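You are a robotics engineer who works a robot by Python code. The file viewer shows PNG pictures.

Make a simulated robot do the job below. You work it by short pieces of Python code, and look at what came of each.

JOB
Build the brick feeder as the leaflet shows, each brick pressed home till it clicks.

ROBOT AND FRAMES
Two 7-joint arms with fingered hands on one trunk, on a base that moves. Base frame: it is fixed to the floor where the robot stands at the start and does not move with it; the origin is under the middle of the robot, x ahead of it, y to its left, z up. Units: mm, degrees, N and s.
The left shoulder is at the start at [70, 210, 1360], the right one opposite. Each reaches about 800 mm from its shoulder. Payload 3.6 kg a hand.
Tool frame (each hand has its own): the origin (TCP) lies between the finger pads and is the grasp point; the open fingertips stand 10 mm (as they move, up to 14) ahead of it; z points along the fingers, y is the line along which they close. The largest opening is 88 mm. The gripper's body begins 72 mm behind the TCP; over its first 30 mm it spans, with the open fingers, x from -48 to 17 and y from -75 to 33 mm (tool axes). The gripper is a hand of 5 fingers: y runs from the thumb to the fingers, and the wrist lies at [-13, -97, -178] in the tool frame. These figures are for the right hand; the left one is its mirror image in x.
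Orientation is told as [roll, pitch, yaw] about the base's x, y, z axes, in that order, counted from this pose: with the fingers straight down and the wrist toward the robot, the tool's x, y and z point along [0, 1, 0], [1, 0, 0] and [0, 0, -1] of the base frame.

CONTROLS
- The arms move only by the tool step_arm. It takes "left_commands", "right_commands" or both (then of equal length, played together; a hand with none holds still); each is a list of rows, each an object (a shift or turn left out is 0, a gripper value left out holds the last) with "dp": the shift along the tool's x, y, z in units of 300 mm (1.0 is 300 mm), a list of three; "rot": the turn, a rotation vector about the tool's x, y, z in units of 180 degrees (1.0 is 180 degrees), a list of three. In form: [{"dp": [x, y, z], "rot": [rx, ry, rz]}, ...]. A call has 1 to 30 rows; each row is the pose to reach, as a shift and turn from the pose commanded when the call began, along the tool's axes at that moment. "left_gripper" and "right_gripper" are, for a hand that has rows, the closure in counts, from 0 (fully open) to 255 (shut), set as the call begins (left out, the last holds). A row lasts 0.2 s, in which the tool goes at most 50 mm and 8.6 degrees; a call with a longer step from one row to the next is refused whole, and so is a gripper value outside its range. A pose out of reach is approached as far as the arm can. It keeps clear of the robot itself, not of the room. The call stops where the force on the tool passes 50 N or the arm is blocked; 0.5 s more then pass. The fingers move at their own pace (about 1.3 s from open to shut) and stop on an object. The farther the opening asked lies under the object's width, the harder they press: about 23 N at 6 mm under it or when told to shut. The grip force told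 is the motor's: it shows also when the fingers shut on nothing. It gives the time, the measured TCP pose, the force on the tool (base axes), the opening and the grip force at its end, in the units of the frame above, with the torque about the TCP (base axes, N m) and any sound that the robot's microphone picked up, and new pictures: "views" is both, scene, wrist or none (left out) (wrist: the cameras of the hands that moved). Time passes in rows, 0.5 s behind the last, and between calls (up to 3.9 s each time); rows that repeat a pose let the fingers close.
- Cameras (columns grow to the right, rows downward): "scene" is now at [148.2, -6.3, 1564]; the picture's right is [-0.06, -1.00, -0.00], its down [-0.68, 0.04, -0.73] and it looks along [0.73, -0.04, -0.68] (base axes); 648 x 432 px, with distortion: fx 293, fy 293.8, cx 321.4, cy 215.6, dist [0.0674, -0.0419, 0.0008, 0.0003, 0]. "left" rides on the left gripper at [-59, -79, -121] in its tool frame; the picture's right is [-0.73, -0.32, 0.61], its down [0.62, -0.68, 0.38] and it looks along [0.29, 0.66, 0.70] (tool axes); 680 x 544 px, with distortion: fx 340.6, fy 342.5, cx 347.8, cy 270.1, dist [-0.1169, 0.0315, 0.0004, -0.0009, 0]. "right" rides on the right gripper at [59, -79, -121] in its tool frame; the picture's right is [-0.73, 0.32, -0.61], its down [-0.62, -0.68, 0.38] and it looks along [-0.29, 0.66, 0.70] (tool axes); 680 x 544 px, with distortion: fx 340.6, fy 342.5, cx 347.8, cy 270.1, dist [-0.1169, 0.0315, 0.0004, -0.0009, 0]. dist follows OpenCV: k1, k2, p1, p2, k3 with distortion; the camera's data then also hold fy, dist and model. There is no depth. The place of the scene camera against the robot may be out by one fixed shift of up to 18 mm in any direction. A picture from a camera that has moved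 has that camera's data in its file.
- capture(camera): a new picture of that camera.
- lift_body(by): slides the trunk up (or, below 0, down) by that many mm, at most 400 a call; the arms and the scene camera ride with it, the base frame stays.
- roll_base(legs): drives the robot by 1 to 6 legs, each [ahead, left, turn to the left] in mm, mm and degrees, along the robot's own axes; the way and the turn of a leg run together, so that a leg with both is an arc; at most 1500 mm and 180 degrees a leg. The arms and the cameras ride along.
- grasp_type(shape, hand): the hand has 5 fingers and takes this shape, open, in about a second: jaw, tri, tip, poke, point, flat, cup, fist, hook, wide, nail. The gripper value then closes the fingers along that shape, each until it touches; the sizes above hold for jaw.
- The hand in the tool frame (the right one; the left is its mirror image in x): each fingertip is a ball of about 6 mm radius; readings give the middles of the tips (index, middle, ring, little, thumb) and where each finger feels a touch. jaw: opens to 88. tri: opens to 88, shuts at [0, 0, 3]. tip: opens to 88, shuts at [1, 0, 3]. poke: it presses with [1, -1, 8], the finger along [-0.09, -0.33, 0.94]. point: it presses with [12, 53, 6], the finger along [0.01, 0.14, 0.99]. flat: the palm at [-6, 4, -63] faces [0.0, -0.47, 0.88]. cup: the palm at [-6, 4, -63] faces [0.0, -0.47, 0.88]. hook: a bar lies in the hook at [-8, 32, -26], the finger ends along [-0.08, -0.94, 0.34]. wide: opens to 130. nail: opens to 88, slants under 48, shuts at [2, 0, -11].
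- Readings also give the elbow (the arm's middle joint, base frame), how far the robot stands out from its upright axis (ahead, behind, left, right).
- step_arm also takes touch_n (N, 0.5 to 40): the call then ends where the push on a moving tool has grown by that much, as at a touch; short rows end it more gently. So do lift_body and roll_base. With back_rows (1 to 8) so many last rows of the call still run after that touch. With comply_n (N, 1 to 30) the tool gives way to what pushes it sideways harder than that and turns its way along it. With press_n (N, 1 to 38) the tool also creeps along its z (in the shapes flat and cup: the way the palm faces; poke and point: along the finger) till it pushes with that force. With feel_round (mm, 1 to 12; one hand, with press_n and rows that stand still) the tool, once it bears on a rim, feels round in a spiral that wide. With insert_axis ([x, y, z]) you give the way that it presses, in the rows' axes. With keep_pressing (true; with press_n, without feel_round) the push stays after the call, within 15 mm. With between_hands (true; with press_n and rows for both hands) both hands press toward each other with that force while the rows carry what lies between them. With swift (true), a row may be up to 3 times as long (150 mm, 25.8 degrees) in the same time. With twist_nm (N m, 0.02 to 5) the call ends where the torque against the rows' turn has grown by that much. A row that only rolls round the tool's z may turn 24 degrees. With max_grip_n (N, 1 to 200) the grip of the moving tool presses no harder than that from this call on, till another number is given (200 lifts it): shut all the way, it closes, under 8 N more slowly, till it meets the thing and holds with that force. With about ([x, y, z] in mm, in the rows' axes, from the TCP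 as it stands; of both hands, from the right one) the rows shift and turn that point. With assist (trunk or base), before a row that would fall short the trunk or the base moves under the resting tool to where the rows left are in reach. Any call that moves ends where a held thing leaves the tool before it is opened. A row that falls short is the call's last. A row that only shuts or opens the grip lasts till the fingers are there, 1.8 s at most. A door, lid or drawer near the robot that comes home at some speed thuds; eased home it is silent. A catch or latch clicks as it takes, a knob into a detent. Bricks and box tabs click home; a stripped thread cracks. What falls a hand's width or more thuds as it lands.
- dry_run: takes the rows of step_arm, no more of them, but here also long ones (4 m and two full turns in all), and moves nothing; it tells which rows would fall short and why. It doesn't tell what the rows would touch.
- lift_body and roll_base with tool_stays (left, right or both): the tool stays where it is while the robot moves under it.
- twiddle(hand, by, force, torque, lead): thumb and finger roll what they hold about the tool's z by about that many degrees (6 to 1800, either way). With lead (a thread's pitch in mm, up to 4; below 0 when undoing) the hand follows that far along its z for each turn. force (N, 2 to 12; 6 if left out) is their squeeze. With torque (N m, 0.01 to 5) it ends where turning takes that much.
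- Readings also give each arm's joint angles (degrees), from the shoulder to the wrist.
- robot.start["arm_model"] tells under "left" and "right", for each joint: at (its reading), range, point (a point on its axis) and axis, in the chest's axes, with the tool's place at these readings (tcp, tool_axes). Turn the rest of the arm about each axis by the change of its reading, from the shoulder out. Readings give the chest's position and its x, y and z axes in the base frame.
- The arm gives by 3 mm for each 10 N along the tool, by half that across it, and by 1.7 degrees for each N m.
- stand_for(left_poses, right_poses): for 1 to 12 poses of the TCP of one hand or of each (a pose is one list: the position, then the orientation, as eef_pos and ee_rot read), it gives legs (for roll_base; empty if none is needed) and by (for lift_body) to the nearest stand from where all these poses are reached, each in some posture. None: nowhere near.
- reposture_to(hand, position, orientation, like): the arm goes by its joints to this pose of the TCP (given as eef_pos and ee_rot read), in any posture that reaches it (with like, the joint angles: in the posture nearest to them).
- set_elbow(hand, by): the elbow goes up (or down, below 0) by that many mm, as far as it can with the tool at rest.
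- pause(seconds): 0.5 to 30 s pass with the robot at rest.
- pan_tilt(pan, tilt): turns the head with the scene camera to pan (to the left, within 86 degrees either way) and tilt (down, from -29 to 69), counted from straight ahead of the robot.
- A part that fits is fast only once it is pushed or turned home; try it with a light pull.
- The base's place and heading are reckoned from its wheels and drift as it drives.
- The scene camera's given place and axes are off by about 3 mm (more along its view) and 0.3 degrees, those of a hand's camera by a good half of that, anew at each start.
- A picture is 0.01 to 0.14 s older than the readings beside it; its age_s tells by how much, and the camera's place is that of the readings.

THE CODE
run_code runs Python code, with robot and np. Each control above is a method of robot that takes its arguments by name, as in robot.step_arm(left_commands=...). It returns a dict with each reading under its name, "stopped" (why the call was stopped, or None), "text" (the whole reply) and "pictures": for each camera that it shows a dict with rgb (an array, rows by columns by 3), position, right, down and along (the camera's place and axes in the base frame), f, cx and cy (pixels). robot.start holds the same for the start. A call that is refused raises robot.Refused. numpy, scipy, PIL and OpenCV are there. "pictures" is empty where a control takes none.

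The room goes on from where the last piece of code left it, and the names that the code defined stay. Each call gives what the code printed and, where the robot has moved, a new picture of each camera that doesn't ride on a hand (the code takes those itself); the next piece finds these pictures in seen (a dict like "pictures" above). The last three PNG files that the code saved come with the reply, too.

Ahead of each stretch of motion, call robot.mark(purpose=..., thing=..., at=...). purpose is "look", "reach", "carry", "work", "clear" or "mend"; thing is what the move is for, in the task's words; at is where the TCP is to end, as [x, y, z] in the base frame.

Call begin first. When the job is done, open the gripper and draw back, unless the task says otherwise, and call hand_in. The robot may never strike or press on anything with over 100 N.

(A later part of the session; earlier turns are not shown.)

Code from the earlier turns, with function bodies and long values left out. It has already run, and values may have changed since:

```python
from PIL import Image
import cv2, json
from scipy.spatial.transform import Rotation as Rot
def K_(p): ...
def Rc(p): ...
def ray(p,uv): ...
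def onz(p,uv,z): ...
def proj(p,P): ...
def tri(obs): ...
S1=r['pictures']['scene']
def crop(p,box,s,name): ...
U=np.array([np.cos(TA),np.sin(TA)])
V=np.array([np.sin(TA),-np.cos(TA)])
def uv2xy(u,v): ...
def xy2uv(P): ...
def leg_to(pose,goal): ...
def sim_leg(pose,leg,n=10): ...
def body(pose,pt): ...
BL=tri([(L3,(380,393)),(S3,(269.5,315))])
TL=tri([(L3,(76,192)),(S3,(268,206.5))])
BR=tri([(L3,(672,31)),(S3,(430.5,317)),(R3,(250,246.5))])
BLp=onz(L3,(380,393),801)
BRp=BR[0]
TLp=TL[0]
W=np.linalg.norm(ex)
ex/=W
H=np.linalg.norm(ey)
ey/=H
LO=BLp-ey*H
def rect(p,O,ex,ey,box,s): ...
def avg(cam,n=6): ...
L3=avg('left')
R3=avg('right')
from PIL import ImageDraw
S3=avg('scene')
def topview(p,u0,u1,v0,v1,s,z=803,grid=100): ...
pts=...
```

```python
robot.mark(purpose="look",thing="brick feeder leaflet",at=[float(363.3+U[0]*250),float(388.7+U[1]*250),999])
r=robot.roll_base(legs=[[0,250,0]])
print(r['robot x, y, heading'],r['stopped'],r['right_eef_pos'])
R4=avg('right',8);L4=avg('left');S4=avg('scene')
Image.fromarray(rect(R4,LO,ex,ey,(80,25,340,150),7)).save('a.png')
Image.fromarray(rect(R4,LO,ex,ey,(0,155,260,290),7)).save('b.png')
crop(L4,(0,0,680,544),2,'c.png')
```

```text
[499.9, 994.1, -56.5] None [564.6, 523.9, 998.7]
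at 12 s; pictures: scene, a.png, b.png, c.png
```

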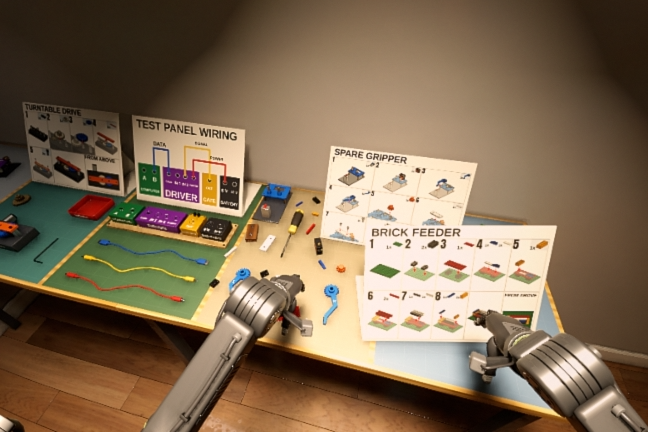

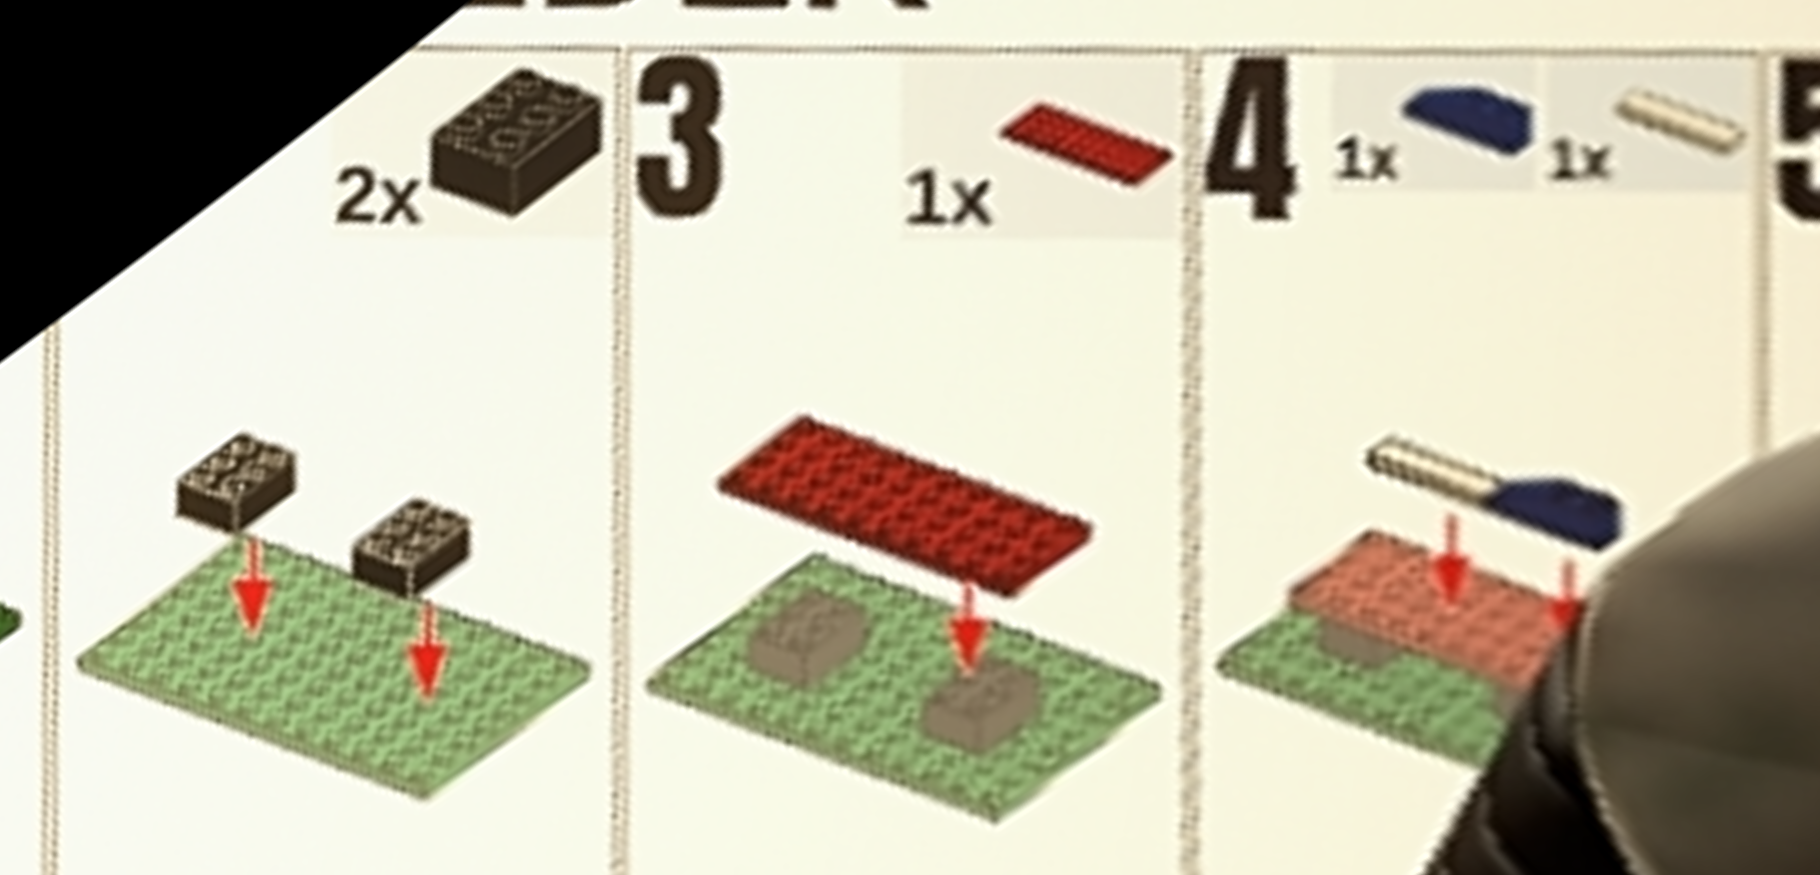

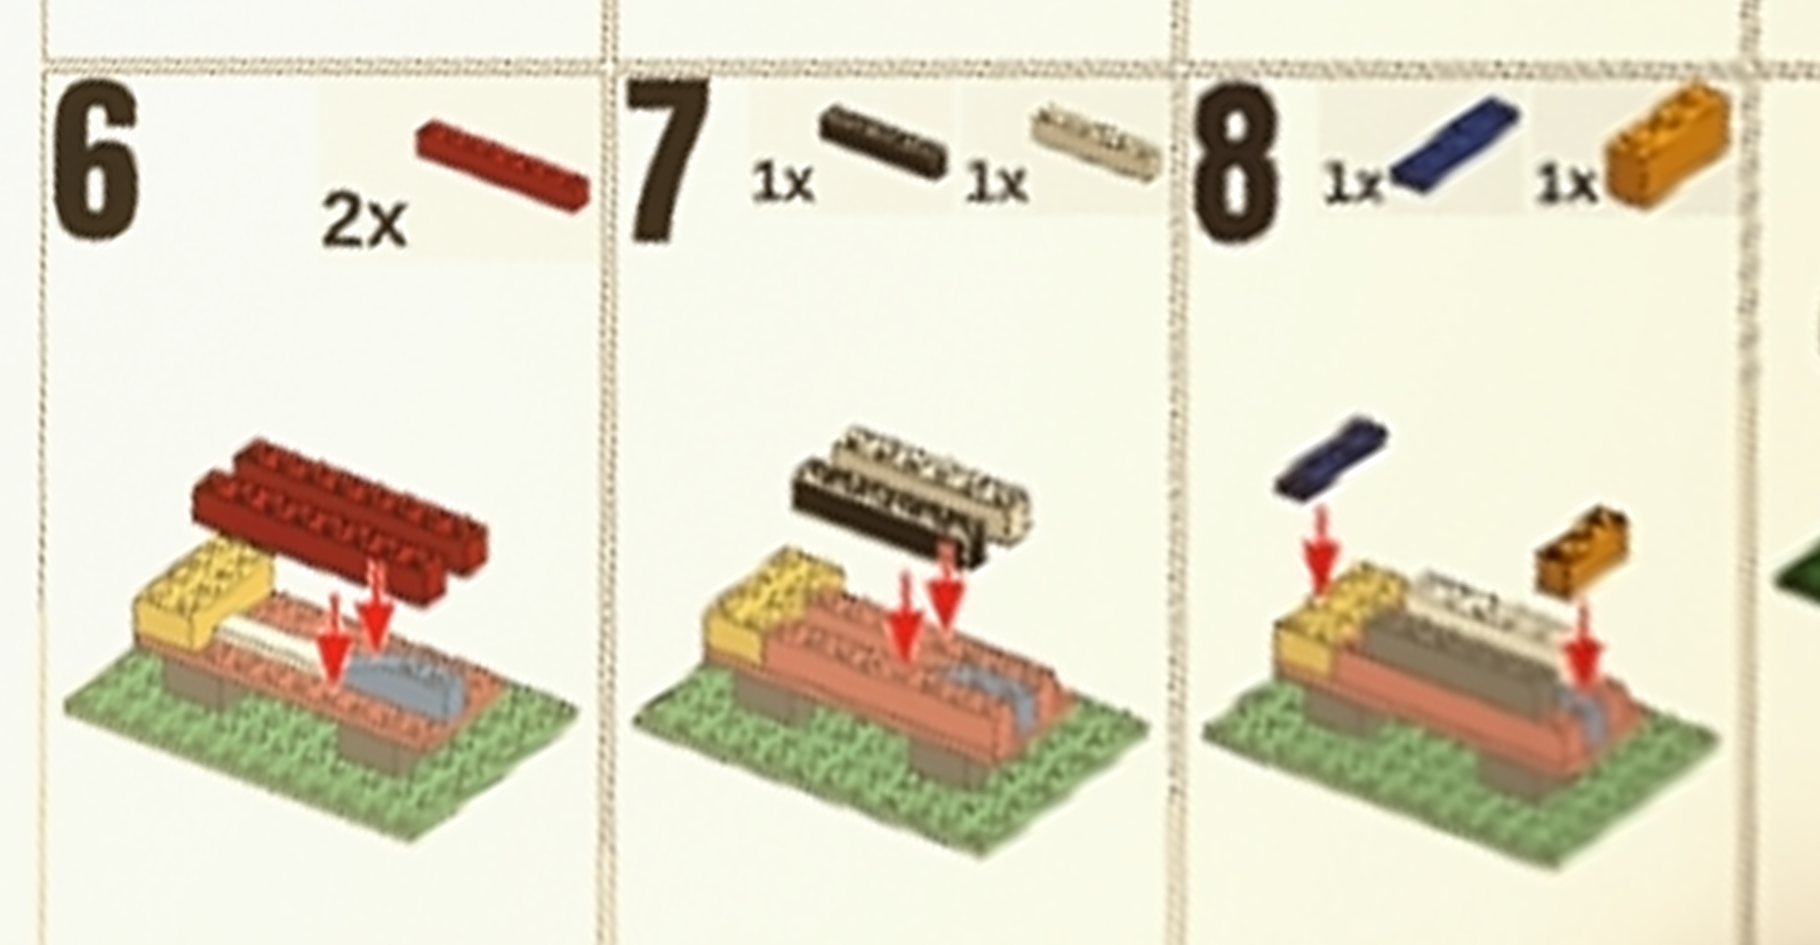

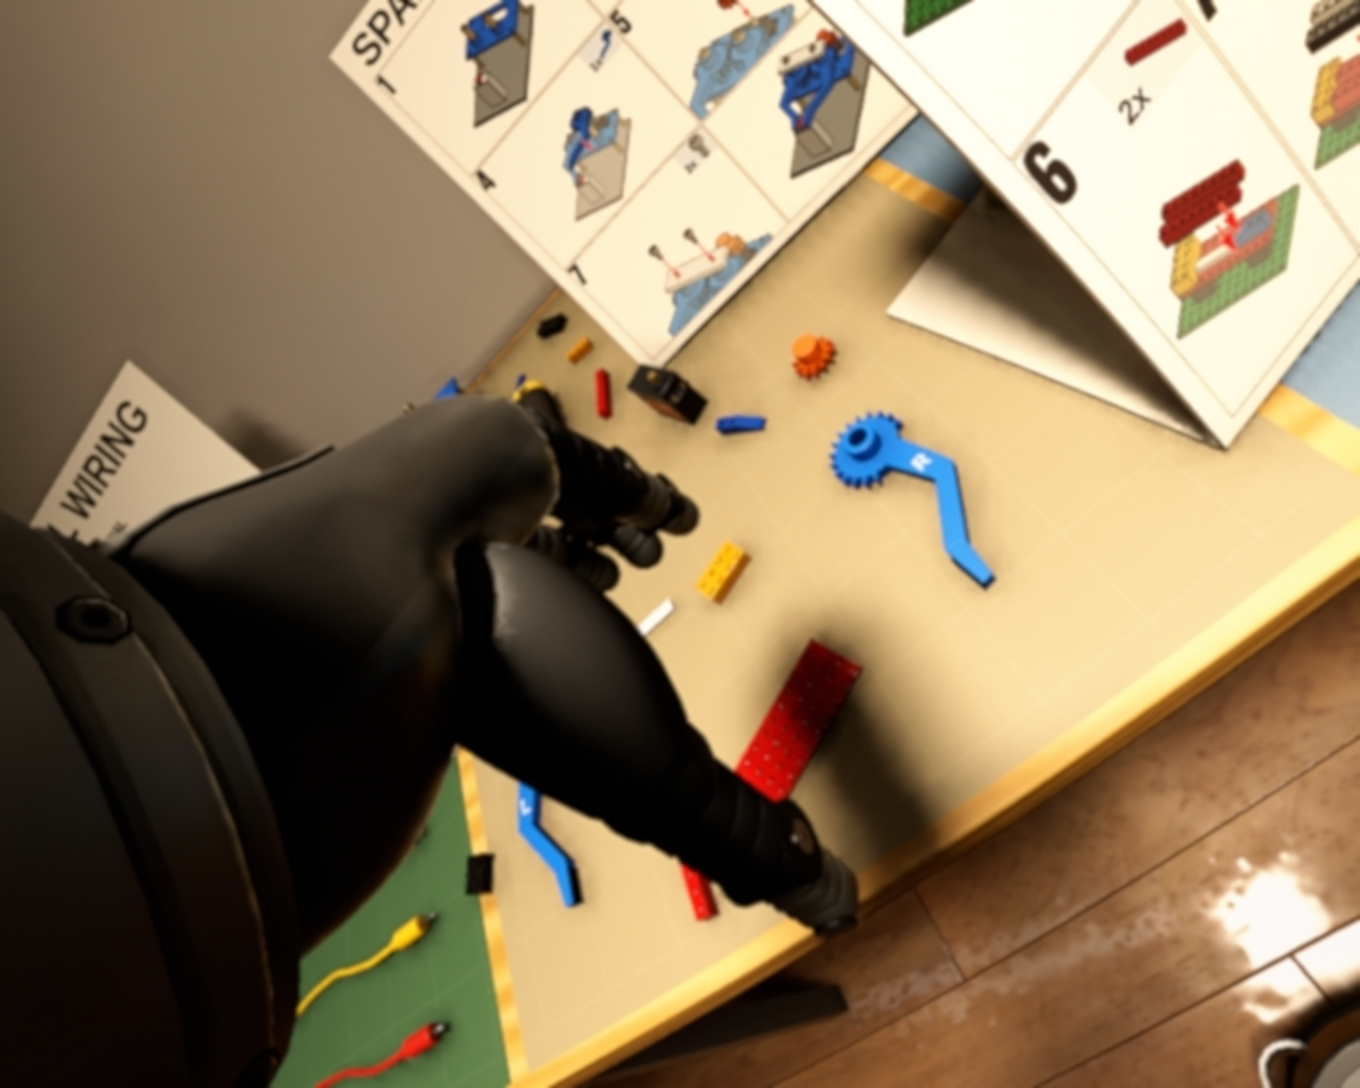

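```python
from scipy.optimize import least_squares
from scipy.spatial.transform import Slerp
RT0=np.array([[0,1,0],[1,0,0],[0,0,-1.]]).T
def e2R(e): return Rot.from_euler('xyz',e,degrees=True).as_matrix()@RT0
def R2e(R): return Rot.from_matrix(R@RT0.T).as_euler('xyz',degrees=True)
ST={}
def upd(r):
    for k,v in r.items():
        if k not in('pictures',): ST[k]=v
    return r
upd(r)
def pose(h): return np.array(ST[h+'_eef_pos'],float),e2R(ST[h+'_ee_rot'])
AM=robot.start['arm_model']
def fk(h,q):
    m=AM[h]; R=np.eye(3); t=np.zeros(3); pts=[]
    for i in range(7):
        a=np.array(m['axis'][i]);a/=np.linalg.norm(a); p=np.array(m['point'][i])
        pts.append(R@p+t)
        Ri=Rot.from_rotvec(a*np.radians(q[i]-m['at'][i])).as_matrix()
        t=R@(p-Ri@p)+t; R=R@Ri
    return R@np.array(m['tcp'])+t, R@np.array(m['tool_axes']).T, np.array(pts)
def ik(h,P,R,q0=None):
    m=AM[h]; rg=np.array(m['range']); q0=np.array(q0 if q0 is not None else m['at'],float)
    mid=rg.mean(1); half=(rg[:,1]-rg[:,0])/2
    def f(q):
        p,Rr,_=fk(h,q); return np.r_[p-P,Rot.from_matrix(Rr@R.T).as_rotvec()*300,0.5*((q-mid)/half)**3,0.002*(q-q0)]
    s=least_squares(f,np.clip(q0,rg[:,0]+2,rg[:,1]-2),bounds=(rg[:,0]+1,rg[:,1]-1))
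    return s.x,np.linalg.norm(s.fun[:6]),fk(h,s.x)[2]
def ik_table(h,stand,tgt,yaw,zc=1360,pitch=0):
    # stand=(u,v,heading from +v, left positive)
    du,dv=tgt[0]-stand[0],tgt[1]-stand[1]; a=np.radians(stand[2])
    P=np.array([dv*np.cos(a)+du*np.sin(a),-dv*np.sin(a)+du*np.cos(a),tgt[2]-zc])
    q,e,pts=ik(h,P,e2R([0,pitch,yaw-stand[2]]))
    def tb(p): return np.array([stand[0]+p[0]*np.sin(a)+p[1]*np.cos(a),stand[1]+p[0]*np.cos(a)-p[1]*np.sin(a),p[2]+zc])
    return np.round(q),round(e,1),tb(pts[3]),tb(pts[5])
for zc in (1360,1260):
  print(zc)
  for n,h,t,y in [('A','right',(826,156,812),45),('A2','right',(826,156,812),-45),('B','right',(955,88,812),70),('B','left',(955,88,812),-20),('plate0','right',(610,15,820),0),('plate90','right',(610,15,820),90),('plateL','left',(610,15,820),0),('plateL','left',(610,15,820),-90),('slope','right',(663,232,812),-45),('white','left',(964,207,812),-20),('red8','right',(800,28,812),90)]:
    print(n,h,y,*ik_table(h,(800,-380,0),t,y,zc))
topview(L4,480,1000,-50,560,2.6,z=805).save('a.png')
```

```text
1360
A right 45 [ 38.   4. -65.  46.  45. -30.  -8.] 0.0 [ 594.4 -111.5 1126.4] [748.6  96.4 989.8]
A2 right -45 [ 46. -22. -90.  13.  18. -62. 112.] 11.9 [ 732.1 -113.9 1171.6] [877.2  70.2 996.3]
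B right 70 [ 40. -14. -70.  28.  66. -31. -44.] 0.0 [ 692.2 -116.1 1145.4] [859.7  66.7 989.8]
B left -20 [  8.  25. -36.  83.  17. -40.  15.] 0.0 [1126.  -246.3 1082. ] [999.9   1.2 989.8]
plate0 right 0 [ -3.  34. -40. 100.  -5. -49.  54.] 0.0 [ 432.  -302.4 1096.1] [597.4 -81.8 997.8]
plate90 right 90 [ 22.  42. -55.  78.  89. -52. -82.] 0.0 [ 403.6 -203.2 1140.6] [513.1  27.6 997.8]
plateL left 0 [ 27. -22. -79.  42. -15. -63.  87.] 0.0 [ 869.4 -181.4 1119.6] [622.6 -81.9 997.8]
plateL left -90 [ 36. -13. -72.  40.  64. -40. -53.] 0.0 [ 913.9 -132.  1129.7] [706.9  27.5 997.8]
slope right -45 [ 46. -10. -28.  11. -29. -48.  91.] 8.7 [ 656.4  -76.7 1172.6] [719.3 146.8 994.4]
white left -20 [ 31.  15. -38.  48.  35. -33.  -5.] 0.0 [1071.8 -137.4 1113.7] [1008.9  120.2  989.8]
red8 right 90 [ 30.  19. -66.  70.  71. -47. -60.] 0.0 [ 516.6 -151.7 1107.7] [703.1  40.6 989.8]
1260
A right 45 [ 44.  15. -69.  73.  40. -46.  10.] 0.0 [ 535.3  -95.3 1048.2] [748.6  96.4 989.8]
A2 right -45 [ 27. -22. -26.  54. -42. -80.  82.] 10.4 [ 717.  -161.2 1023.4] [879.6  78.9 983.2]
B right 70 [ 46.   0. -77.  64.  52. -45. -11.] 0.0 [ 617.5  -84.6 1054.1] [859.7  66.7 989.8]
B left -20 [ 18.  40. -47. 104.  21. -54.  31.] 0.0 [1190.6 -217.5 1028.4] [999.9   1.2 989.8]
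plate0 right 0 [  7.  49. -49. 120.   4. -65.  63.] 0.0 [ 374.1 -264.8 1045.9] [597.4 -81.8 997.8]
plate90 right 90 [ 31.  55. -61.  98.  91. -53. -66.] 0.0 [ 354.9 -197.4 1097.9] [513.1  27.6 997.8]
plateL left 0 [ 14. -21. -57.  70. -31. -78.  62.] 0.0 [ 875.8 -228.7  996.1] [622.6 -81.9 997.8]
plateL left -90 [ 45.  -2. -79.  69.  60. -50. -27.] 0.0 [ 969.2  -92.1 1048.3] [706.9  27.5 997.8]
slope right -45 [ 34.  -5. -20.  56. -28. -74.  70.] 0.0 [ 628.5 -120.7 1021.8] [722.6 154.6 989.8]
white left -20 [ 33.  27. -45.  75.  34. -49.  12.] 0.0 [1133.1 -141.  1034.9] [1008.9  120.2  989.8]
red8 right 90 [ 42.  29. -75.  92.  71. -50. -40.] 0.0 [ 466.4 -118.8 1054.7] [703.1  40.6 989.8]
at 12 s; pictures: a.png
```

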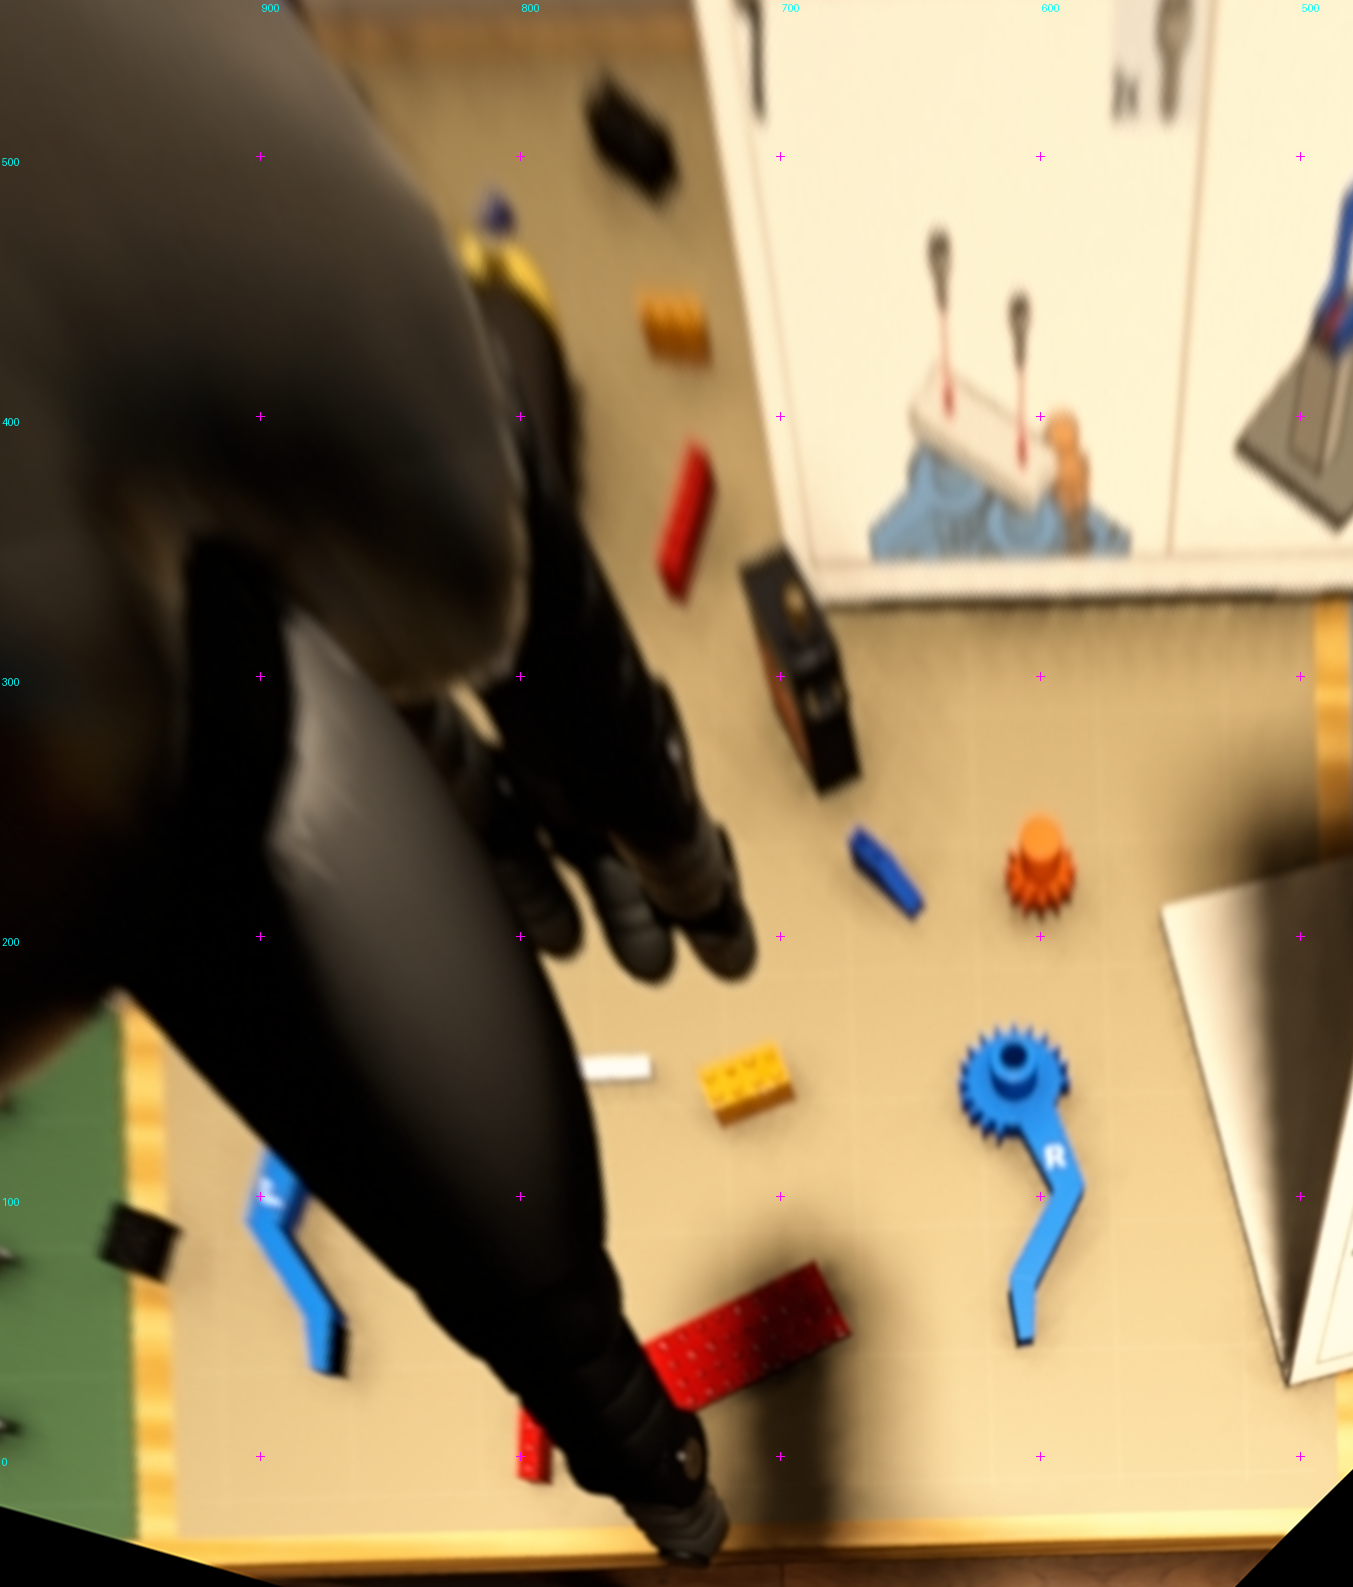

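```python
def bpose(): return tuple(ST['robot x, y, heading'])
def TY(yaw): return yaw-56.3   # table yaw (0 = into the table, left positive) -> base yaw
def P3(u,v,z): return np.array([*uv2xy(u,v),z])
def t3(P): return np.array([*xy2uv(P),P[2]])
def L(x): return [float(a) for a in x]
g=(*uv2xy(820,-372),-56.3)
robot.mark(purpose="reach",thing="black 2x3 brick",at=L(P3(618,56,998)))
r=upd(robot.roll_base(legs=[leg_to(bpose(),g)]))
print(r['text'])
print(xy2uv(bpose()[:2]))
R5=avg('right');L5=avg('left');S5=avg('scene')
topview(S5,480,1050,-60,560,2.2,z=803).save('a.png')
topview(L5,680,1050,-60,360,3.2,z=803).save('b.png')
topview(R5,480,1000,-60,400,2.6,z=803).save('c.png')
```

```text
time: 14.4
left_eef_pos: [1171.0, 852.3, 963.3]
left_ee_rot: [0.0, 0.0, -56.4]
left_wrist_force: [0.2, -0.7, 0.0]
left_moment: [0.01, 0.0, 0.01]
left_finger_gap: 87.7
left_grasp_force: 0.1
left_shape: jaw
left_fingertips: [[-4.9, 48.7, 2.4], [9.1, 50.3, 2.9], [23.2, 50.2, 0.2], [35.5, 47.9, -15.4], [0.1, -49.2, 0.5]]
left_joint angles: [-6.5, 12.7, -14.4, 122.4, -1.0, -77.5, 19.2]
left_elbow: [1055.7, 1209.7, 1059.0]
right_eef_pos: [866.8, 646.7, 998.5]
right_ee_rot: [0.0, 0.1, -56.3]
right_wrist_force: [0.1, 0.4, 0.2]
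right_moment: [0.04, 0.0, 0.0]
right_finger_gap: 87.8
right_grasp_force: 0.0
right_shape: jaw
right_fingertips: [[5.0, 48.3, 1.6], [-9.6, 49.6, 3.8], [-23.1, 50.0, 0.1], [-36.8, 48.0, -16.1], [-0.3, -50.0, 1.2]]
right_joint angles: [6.2, 43.5, -30.6, 127.2, 14.7, -77.6, 46.7]
right_elbow: [519.0, 787.9, 1132.3]
trunk travel left (down, up): [-896.0, 44.0]
robot x, y, heading: [792.6, 1113.9, -56.5]
stands out: [493.0, 267.0, 332.0, 486.0]
chest position: [795.6, 1112.6, 1359.1]
chest axes: [[0.5549, -0.8319, -0.0017], [0.8319, 0.5549, -0.0004], [0.0013, -0.0012, 1.0]]
head pan, tilt: [15.0, 45.0]
[ 814.  -374.1]
at 14 s; pictures: scene, a.png, b.png, c.png
```

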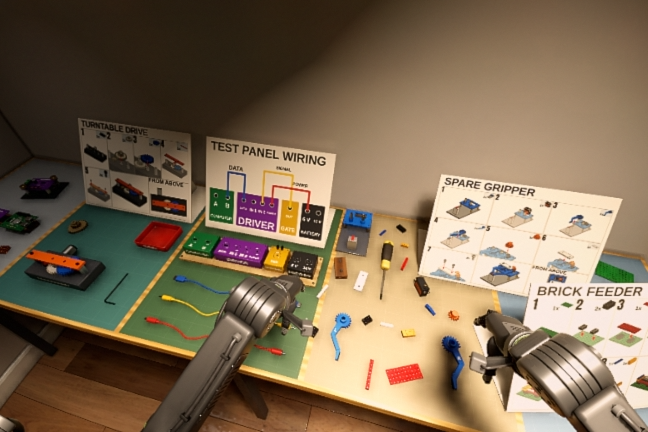

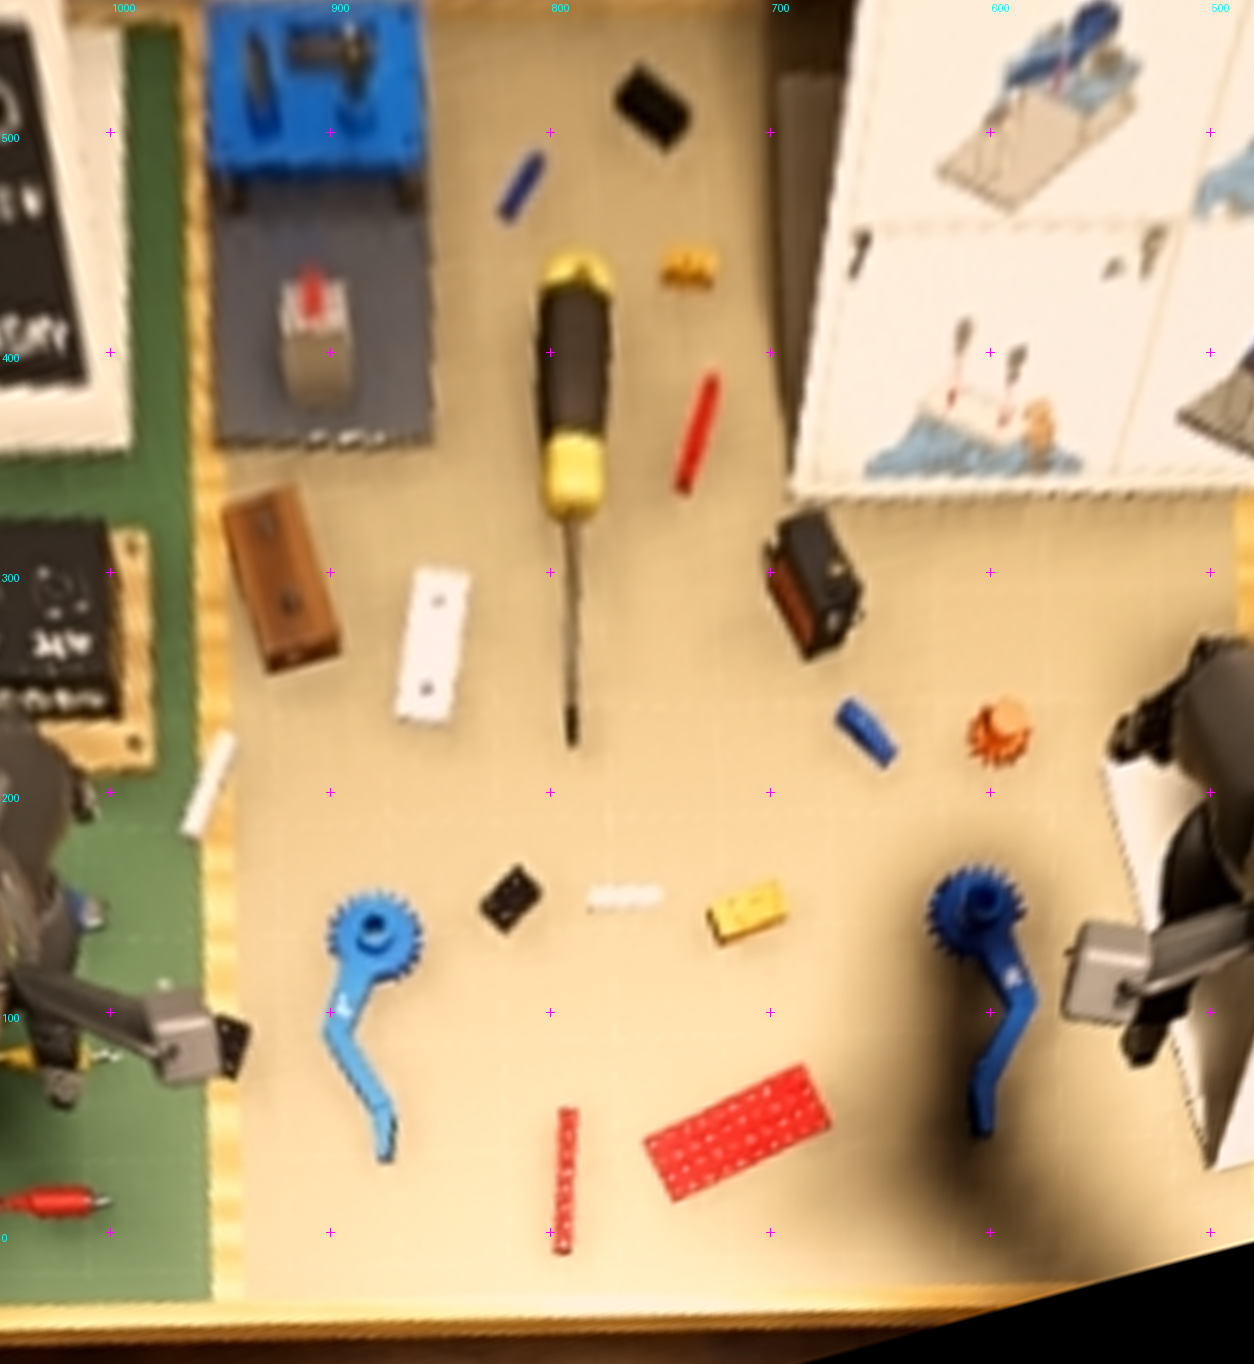

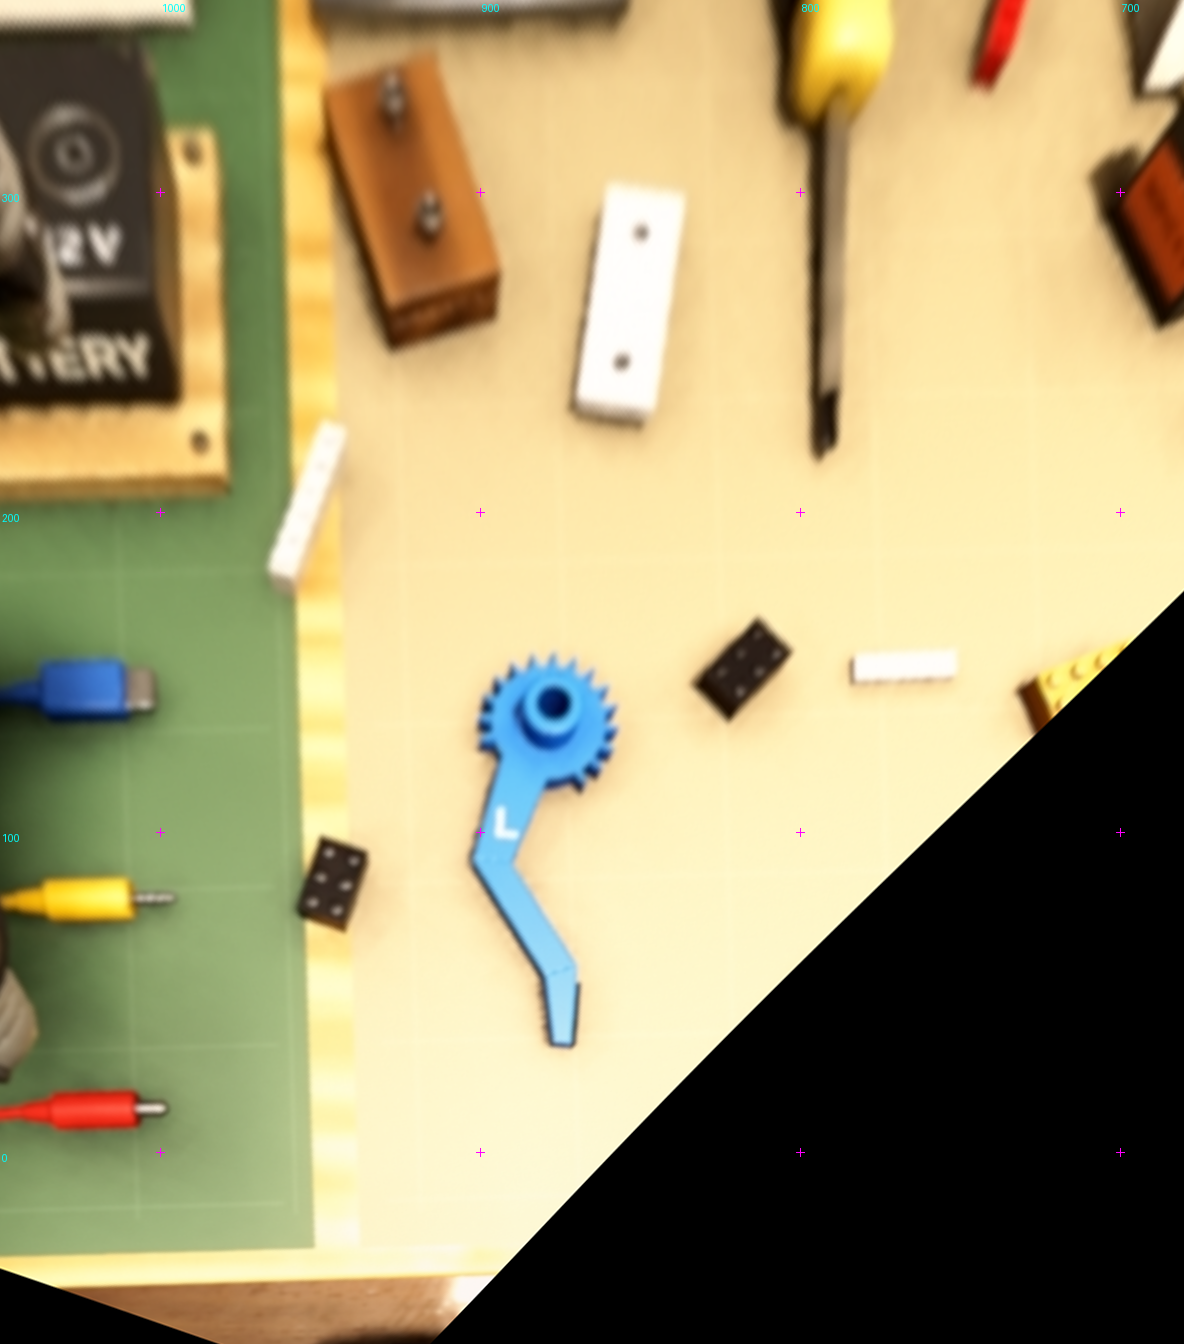

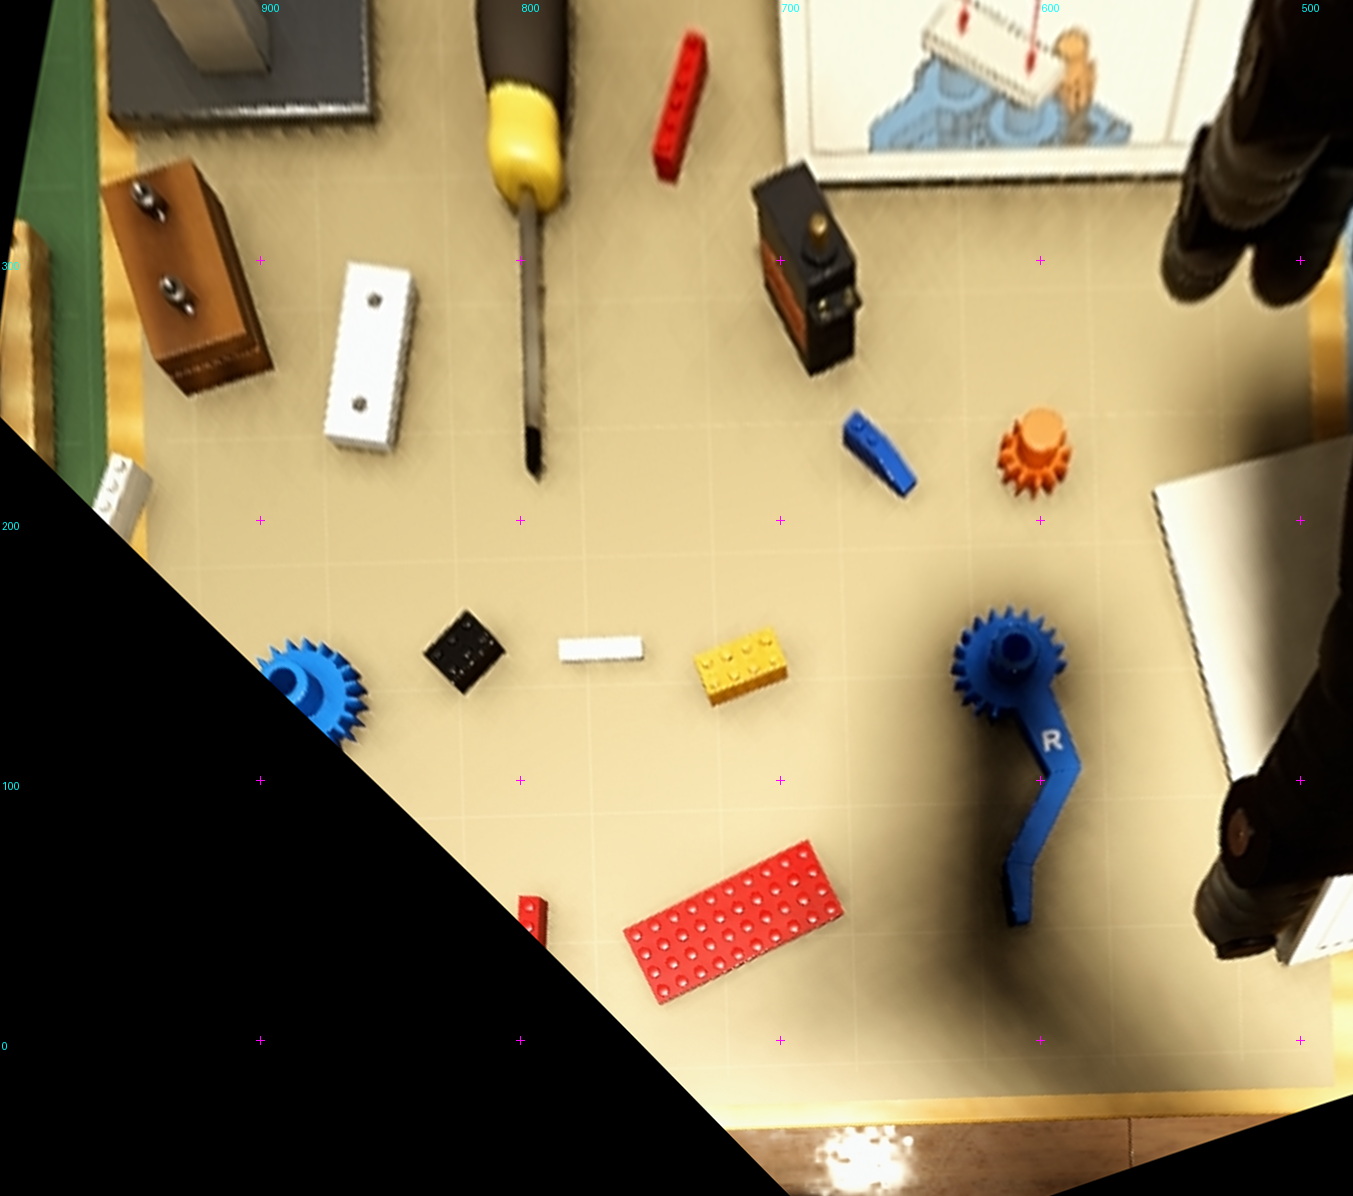

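```python
from scipy.ndimage import map_coordinates, gaussian_filter
def mkT(R,p): T=np.eye(4); T[:3,:3]=R; T[:3,3]=p; return T
def Tz(x,y,z,yaw): return mkT(Rot.from_euler('z',yaw,degrees=True).as_matrix(),[x,y,z])
def app(T,P): return np.array(P,float)@T[:3,:3].T+T[:3,3]
inv=np.linalg.inv
def dT(x): return mkT(Rot.from_rotvec(np.radians(x[3:6])).as_matrix(),x[:3])
def T2x(T): return np.r_[T[:3,3],Rot.from_matrix(T[:3,:3]).as_euler('xyz',degrees=True)]
class Part:
    def __init__(s,nx,ny,h,studs=True,slope=False,low=2.0):
        s.nx,s.ny,s.h=nx,ny,h; a=nx*4-0.1; b=ny*4-0.1; s.a,s.b=a,b
        prof=[(-a,0),(a,0),(a,h),(0,h),(-a,low)] if slope else [(-a,0),(a,0),(a,h),(-a,h)]
        n=len(prof); N=[]
        for i in range(n):
            (x0,z0),(x1,z1)=prof[i],prof[(i+1)%n]; v=np.array([z1-z0,0,-(x1-x0)],float); N.append(v/np.linalg.norm(v))
        s.planes=[(N[i],N[i]@np.array([prof[i][0],0,prof[i][1]])) for i in range(n)]+[(np.array([0,1.,0]),b),(np.array([0,-1.,0]),b)]
        s.edges=[]
        for i in range(n):
            (x0,z0),(x1,z1)=prof[i],prof[(i+1)%n]
            for sg in(1,-1): s.edges.append((np.array([x0,sg*b,z0]),np.array([x1,sg*b,z1]),N[i],np.array([0,sg,0.])))
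            s.edges.append((np.array([x0,-b,z0]),np.array([x0,b,z0]),N[i],N[i-1]))
        s.studs=np.array([[(i-(nx-1)/2)*8,(j-(ny-1)/2)*8,h] for i in range(nx) for j in range(ny) if studs and not(slope and i<2)]).reshape(-1,3)
    def hits(s,T,C,P,eps=0.15):
        Ti=inv(T); c=app(Ti,C); q=app(Ti,P); d=q-c
        t0=np.zeros(len(q)); t1=1-0.6/np.linalg.norm(d,axis=1)
        for n,o in s.planes:
            den=d@n; num=(o-eps)-c@n
            with np.errstate(divide='ignore',invalid='ignore'): t=num/den
            t1=np.where(den>0,np.minimum(t1,t),t1); t0=np.where(den<0,np.maximum(t0,t),t0)
        hit=t0<t1
        if len(s.studs):
            for zz in (0.6,1.2,1.7):
                t=(s.h+zz-c[2])/d[:,2]; X=c+d*t[:,None]
                dd=np.linalg.norm(X[:,None,:2]-s.studs[None,:,:2],axis=2).min(1)
                hit|=(dd<2.7)&(t<1)&(t>0)
        return hit
    def samples(s,T,C,step=1.0,sil_only=False):
        c=app(inv(T),C); P=[];D=[];S=[]
        for A,B,n1,n2 in s.edges:
            m=(A+B)/2; v=(c-m)/np.linalg.norm(c-m); f1,f2=n1@v,n2@v
            if max(f1,f2)<=0: continue
            sil=min(f1,f2)<=0
            if not sil and (sil_only or min(f1,f2)<0.15): continue
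            Ln=np.linalg.norm(B-A)
            for t in np.arange(0.9,Ln-0.89,step):
                P.append(A+(B-A)*t/Ln); D.append((B-A)/Ln); S.append(sil)
        return np.array(P),np.array(D),np.array(S)
PARTS=dict(green=Part(12,8,3.2),b23=Part(3,2,9.6),redp=Part(10,4,3.2),slope=Part(4,1,9.6,slope=True),tile=Part(4,1,3.2,studs=False),o24=Part(4,2,9.6),r18=Part(8,1,9.6),b16=Part(6,1,9.6),p14=Part(4,1,3.2),o13=Part(3,1,9.6))
def overlay(p,items,name=None,s=6,box=None,pts=None,gamma=1.0,pad=18):
    C=np.array(p['position'],float); segs=[]
    for k,(part,T) in enumerate(items):
        P,D,S=part.samples(T,C,0.5); W=app(T,P)
        th=np.linspace(0,2*np.pi,16,endpoint=False)
        if len(part.studs):
            st=(part.studs[:,None]+np.c_[2.4*np.cos(th),2.4*np.sin(th),np.full(16,1.75)][None]).reshape(-1,3); W=np.r_[W,app(T,st)]
        ok=np.ones(len(W),bool)
        for q,Tq in items: ok&=~q.hits(Tq,C,W)
        if ok.any(): segs.append(proj(p,W[ok]))
    al=np.concatenate(segs)
    if box is None: box=(int(al[:,0].min()-pad),int(al[:,1].min()-pad),int(al[:,0].max()+pad),int(al[:,1].max()+pad))
    rgb=(255*(p['rgb']/255.)**gamma).astype(np.uint8)
    im=Image.fromarray(rgb).crop(box); im=im.resize((int(im.width*s),int(im.height*s)),Image.BICUBIC); d=ImageDraw.Draw(im)
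    for k,uv in enumerate(segs):
        for x,y in (uv-np.array(box[:2])+0.5)*s: d.ellipse([x-.9,y-.9,x+.9,y+.9],fill=[(0,255,255),(255,0,255),(255,255,0)][k%3])
    if pts is not None:
        for x,y in (np.array(pts).reshape(-1,2)-np.array(box[:2])+0.5)*s: d.ellipse([x-2,y-2,x+2,y+2],fill=(255,128,0))
    if name: im.save(name)
    return im
def mosaic(ims,name,W=1800):
    x=y=h=0; pos=[]
    for im in ims:
        if x+im.width>W and x>0: x=0;y+=h+4;h=0
        pos.append((x,y)); x+=im.width+4; h=max(h,im.height)
    M=Image.new('RGB',(max(a+i.width for (a,b),i in zip(pos,ims)),y+h))
    for q,im in zip(pos,ims): M.paste(im,q)
    M.save(name)
def find_edges(p,part,T,rng,occ=(),mask=None,sil_only=False,thr=5,step=0.8):
    C=np.array(p['position'],float)
    P,D,S=part.samples(T,C,step,sil_only); W=app(T,P)
    ok=~part.hits(T,C,W)
    for q,Tq in occ: ok&=~q.hits(Tq,C,W)
    uv=proj(p,W); t=proj(p,app(T,P+D*.3))-uv; t/=np.linalg.norm(t,axis=1,keepdims=True); n=np.c_[-t[:,1],t[:,0]]
    Hh,Ww=p['rgb'].shape[:2]
    ok&=(uv[:,0]>5)&(uv[:,0]<Ww-6)&(uv[:,1]>5)&(uv[:,1]<Hh-6)
    if mask is not None: ok&=~mask[np.clip(uv[:,1].round().astype(int),0,Hh-1),np.clip(uv[:,0].round().astype(int),0,Ww-1)]
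    P,uv,n,t,S=P[ok],uv[ok],n[ok],t[ok],S[ok]
    if '_f' not in p: p['_f']=gaussian_filter(p['rgb'].astype(float),(0.5,0.5,0))
    ss=np.arange(-rng-.75,rng+.76,0.25); prof=0
    for o in(-1,0,1):
        X=uv[:,None]+n[:,None]*ss[None,:,None]+t[:,None]*o
        prof=prof+np.stack([map_coordinates(p['_f'][...,c],[X[...,1],X[...,0]],order=1,mode='nearest') for c in range(3)],-1)/3
    g=np.linalg.norm(prof[:,4:]-prof[:,:-4],axis=2); s2=ss[2:-2]
    pk=(g[:,1:-1]>=g[:,:-2])&(g[:,1:-1]>g[:,2:]); sc=np.where(pk,g[:,1:-1]*np.exp(-.5*(s2[1:-1]/rng)**2),0)
    i=sc.argmax(1)+1; r_=np.arange(len(i)); gm=g[r_,i]
    a,b,c=g[r_,i-1],gm,g[r_,i+1]; off=s2[i]+0.25*0.5*(a-c)/np.minimum(a-2*b+c,-1e-6)
    good=(sc.max(1)>thr)
    return P[good],(uv+n*off[:,None])[good],n[good],np.minimum(gm[good]/25,1)*np.where(S[good],1,.7)
def fit(views,items,T0,free='xyY',rngs=(6,4,2.5,1.5,1.5),prior=None,occ=(),sil_only=False,thr=5):
    # views: pictures or (picture,mask); items: part or [(part,T_rel)]; free: xyz shifts, R P Y turns, in the part's frame
    if isinstance(items,Part): items=[(items,np.eye(4))]
    views=[v if isinstance(v,tuple) else (v,None) for v in views]
    idx=['xyzRPY'.index(c) for c in free]; x=np.zeros(6)
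    for rng in rngs:
        T=T0@dT(x); E=[]
        for p,m in views:
            for k,(part,Tr) in enumerate(items):
                oc=list(occ)+[(q,T@Tq) for j,(q,Tq) in enumerate(items) if j!=k]
                P,uv,n,w=find_edges(p,part,T@Tr,rng,oc,m,sil_only,thr)
                if len(P): E.append((p,app(Tr,P),uv,n,w))
        def f(y):
            xx=np.zeros(6); xx[idx]=y; T=T0@dT(xx)
            r=[((proj(p,app(T,P))-uv)*n).sum(1)*w for p,P,uv,n,w in E]
            r=np.concatenate(r); c=max(0.35,rng/4); r=np.sign(r)*c*np.sqrt(np.log1p((r/c)**2))
            if prior is not None: r=np.r_[r,(xx/np.array(prior))[idx]]
            return r
        s=least_squares(f,x[idx],diff_step=None); x[idx]=s.x
    T=T0@dT(x); res=np.concatenate([((proj(p,app(T,P))-uv)*n).sum(1) for p,P,uv,n,w in E])
    fit.E=E; fit.x=x; fit.med=float(np.median(abs(res))); fit.n=len(res)
    return T
def Tt(u,v,z,yaw): return Tz(*uv2xy(u,v),z,TY(yaw))   # part's long axis at table yaw
def tx(T): x=T2x(T); return np.r_[xy2uv(x[:2]),x[2],x[3],x[4],(x[5]+56.3+180)%360-180]
ims=[]; PO={}
for n,k,u,v,yaw,vs in [('bA','b23',818,151,-42,[R5,L5]),('bB','b23',945,84,-17,[L5]),('tile','tile',769,150,90,[R5,L5]),('o24','o24',714,143,111,[R5]),('redp','redp',718,45,115,[R5]),('slope','slope',661,223,45,[R5]),('w16','b16',956,200,-20,[L5])]:
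    T=fit(vs,PARTS[k],Tt(u,v,800,yaw),free='xyzY' if len(vs)>1 else 'xyY'); PO[n]=T
    print(n,tx(T),round(fit.med,2),fit.n)
    for p in vs: ims.append(overlay(p,[(PARTS[k],T)],s=7,pad=10))
mosaic(ims,'a.png')
```

```text
bA [819.7 147.4 801.5   0.    0.  -46.2] 0.38 223
bB [946.1  83.2 800.    0.    0.  -15.7] 0.43 112
tile [768.6 150.5 802.4   0.    0.   92.5] 0.47 285
o24 [715.  142.4 800.    0.    0.  111.5] 0.17 170
redp [718.   45.5 800.    0.    0.  116.3] 0.25 374
slope [661.6 223.4 800.    0.    0.   47.7] 0.2 155
w16 [953.5 199.2 800.    0.    0.  -20. ] 0.48 169
at 14 s; pictures: a.png
```

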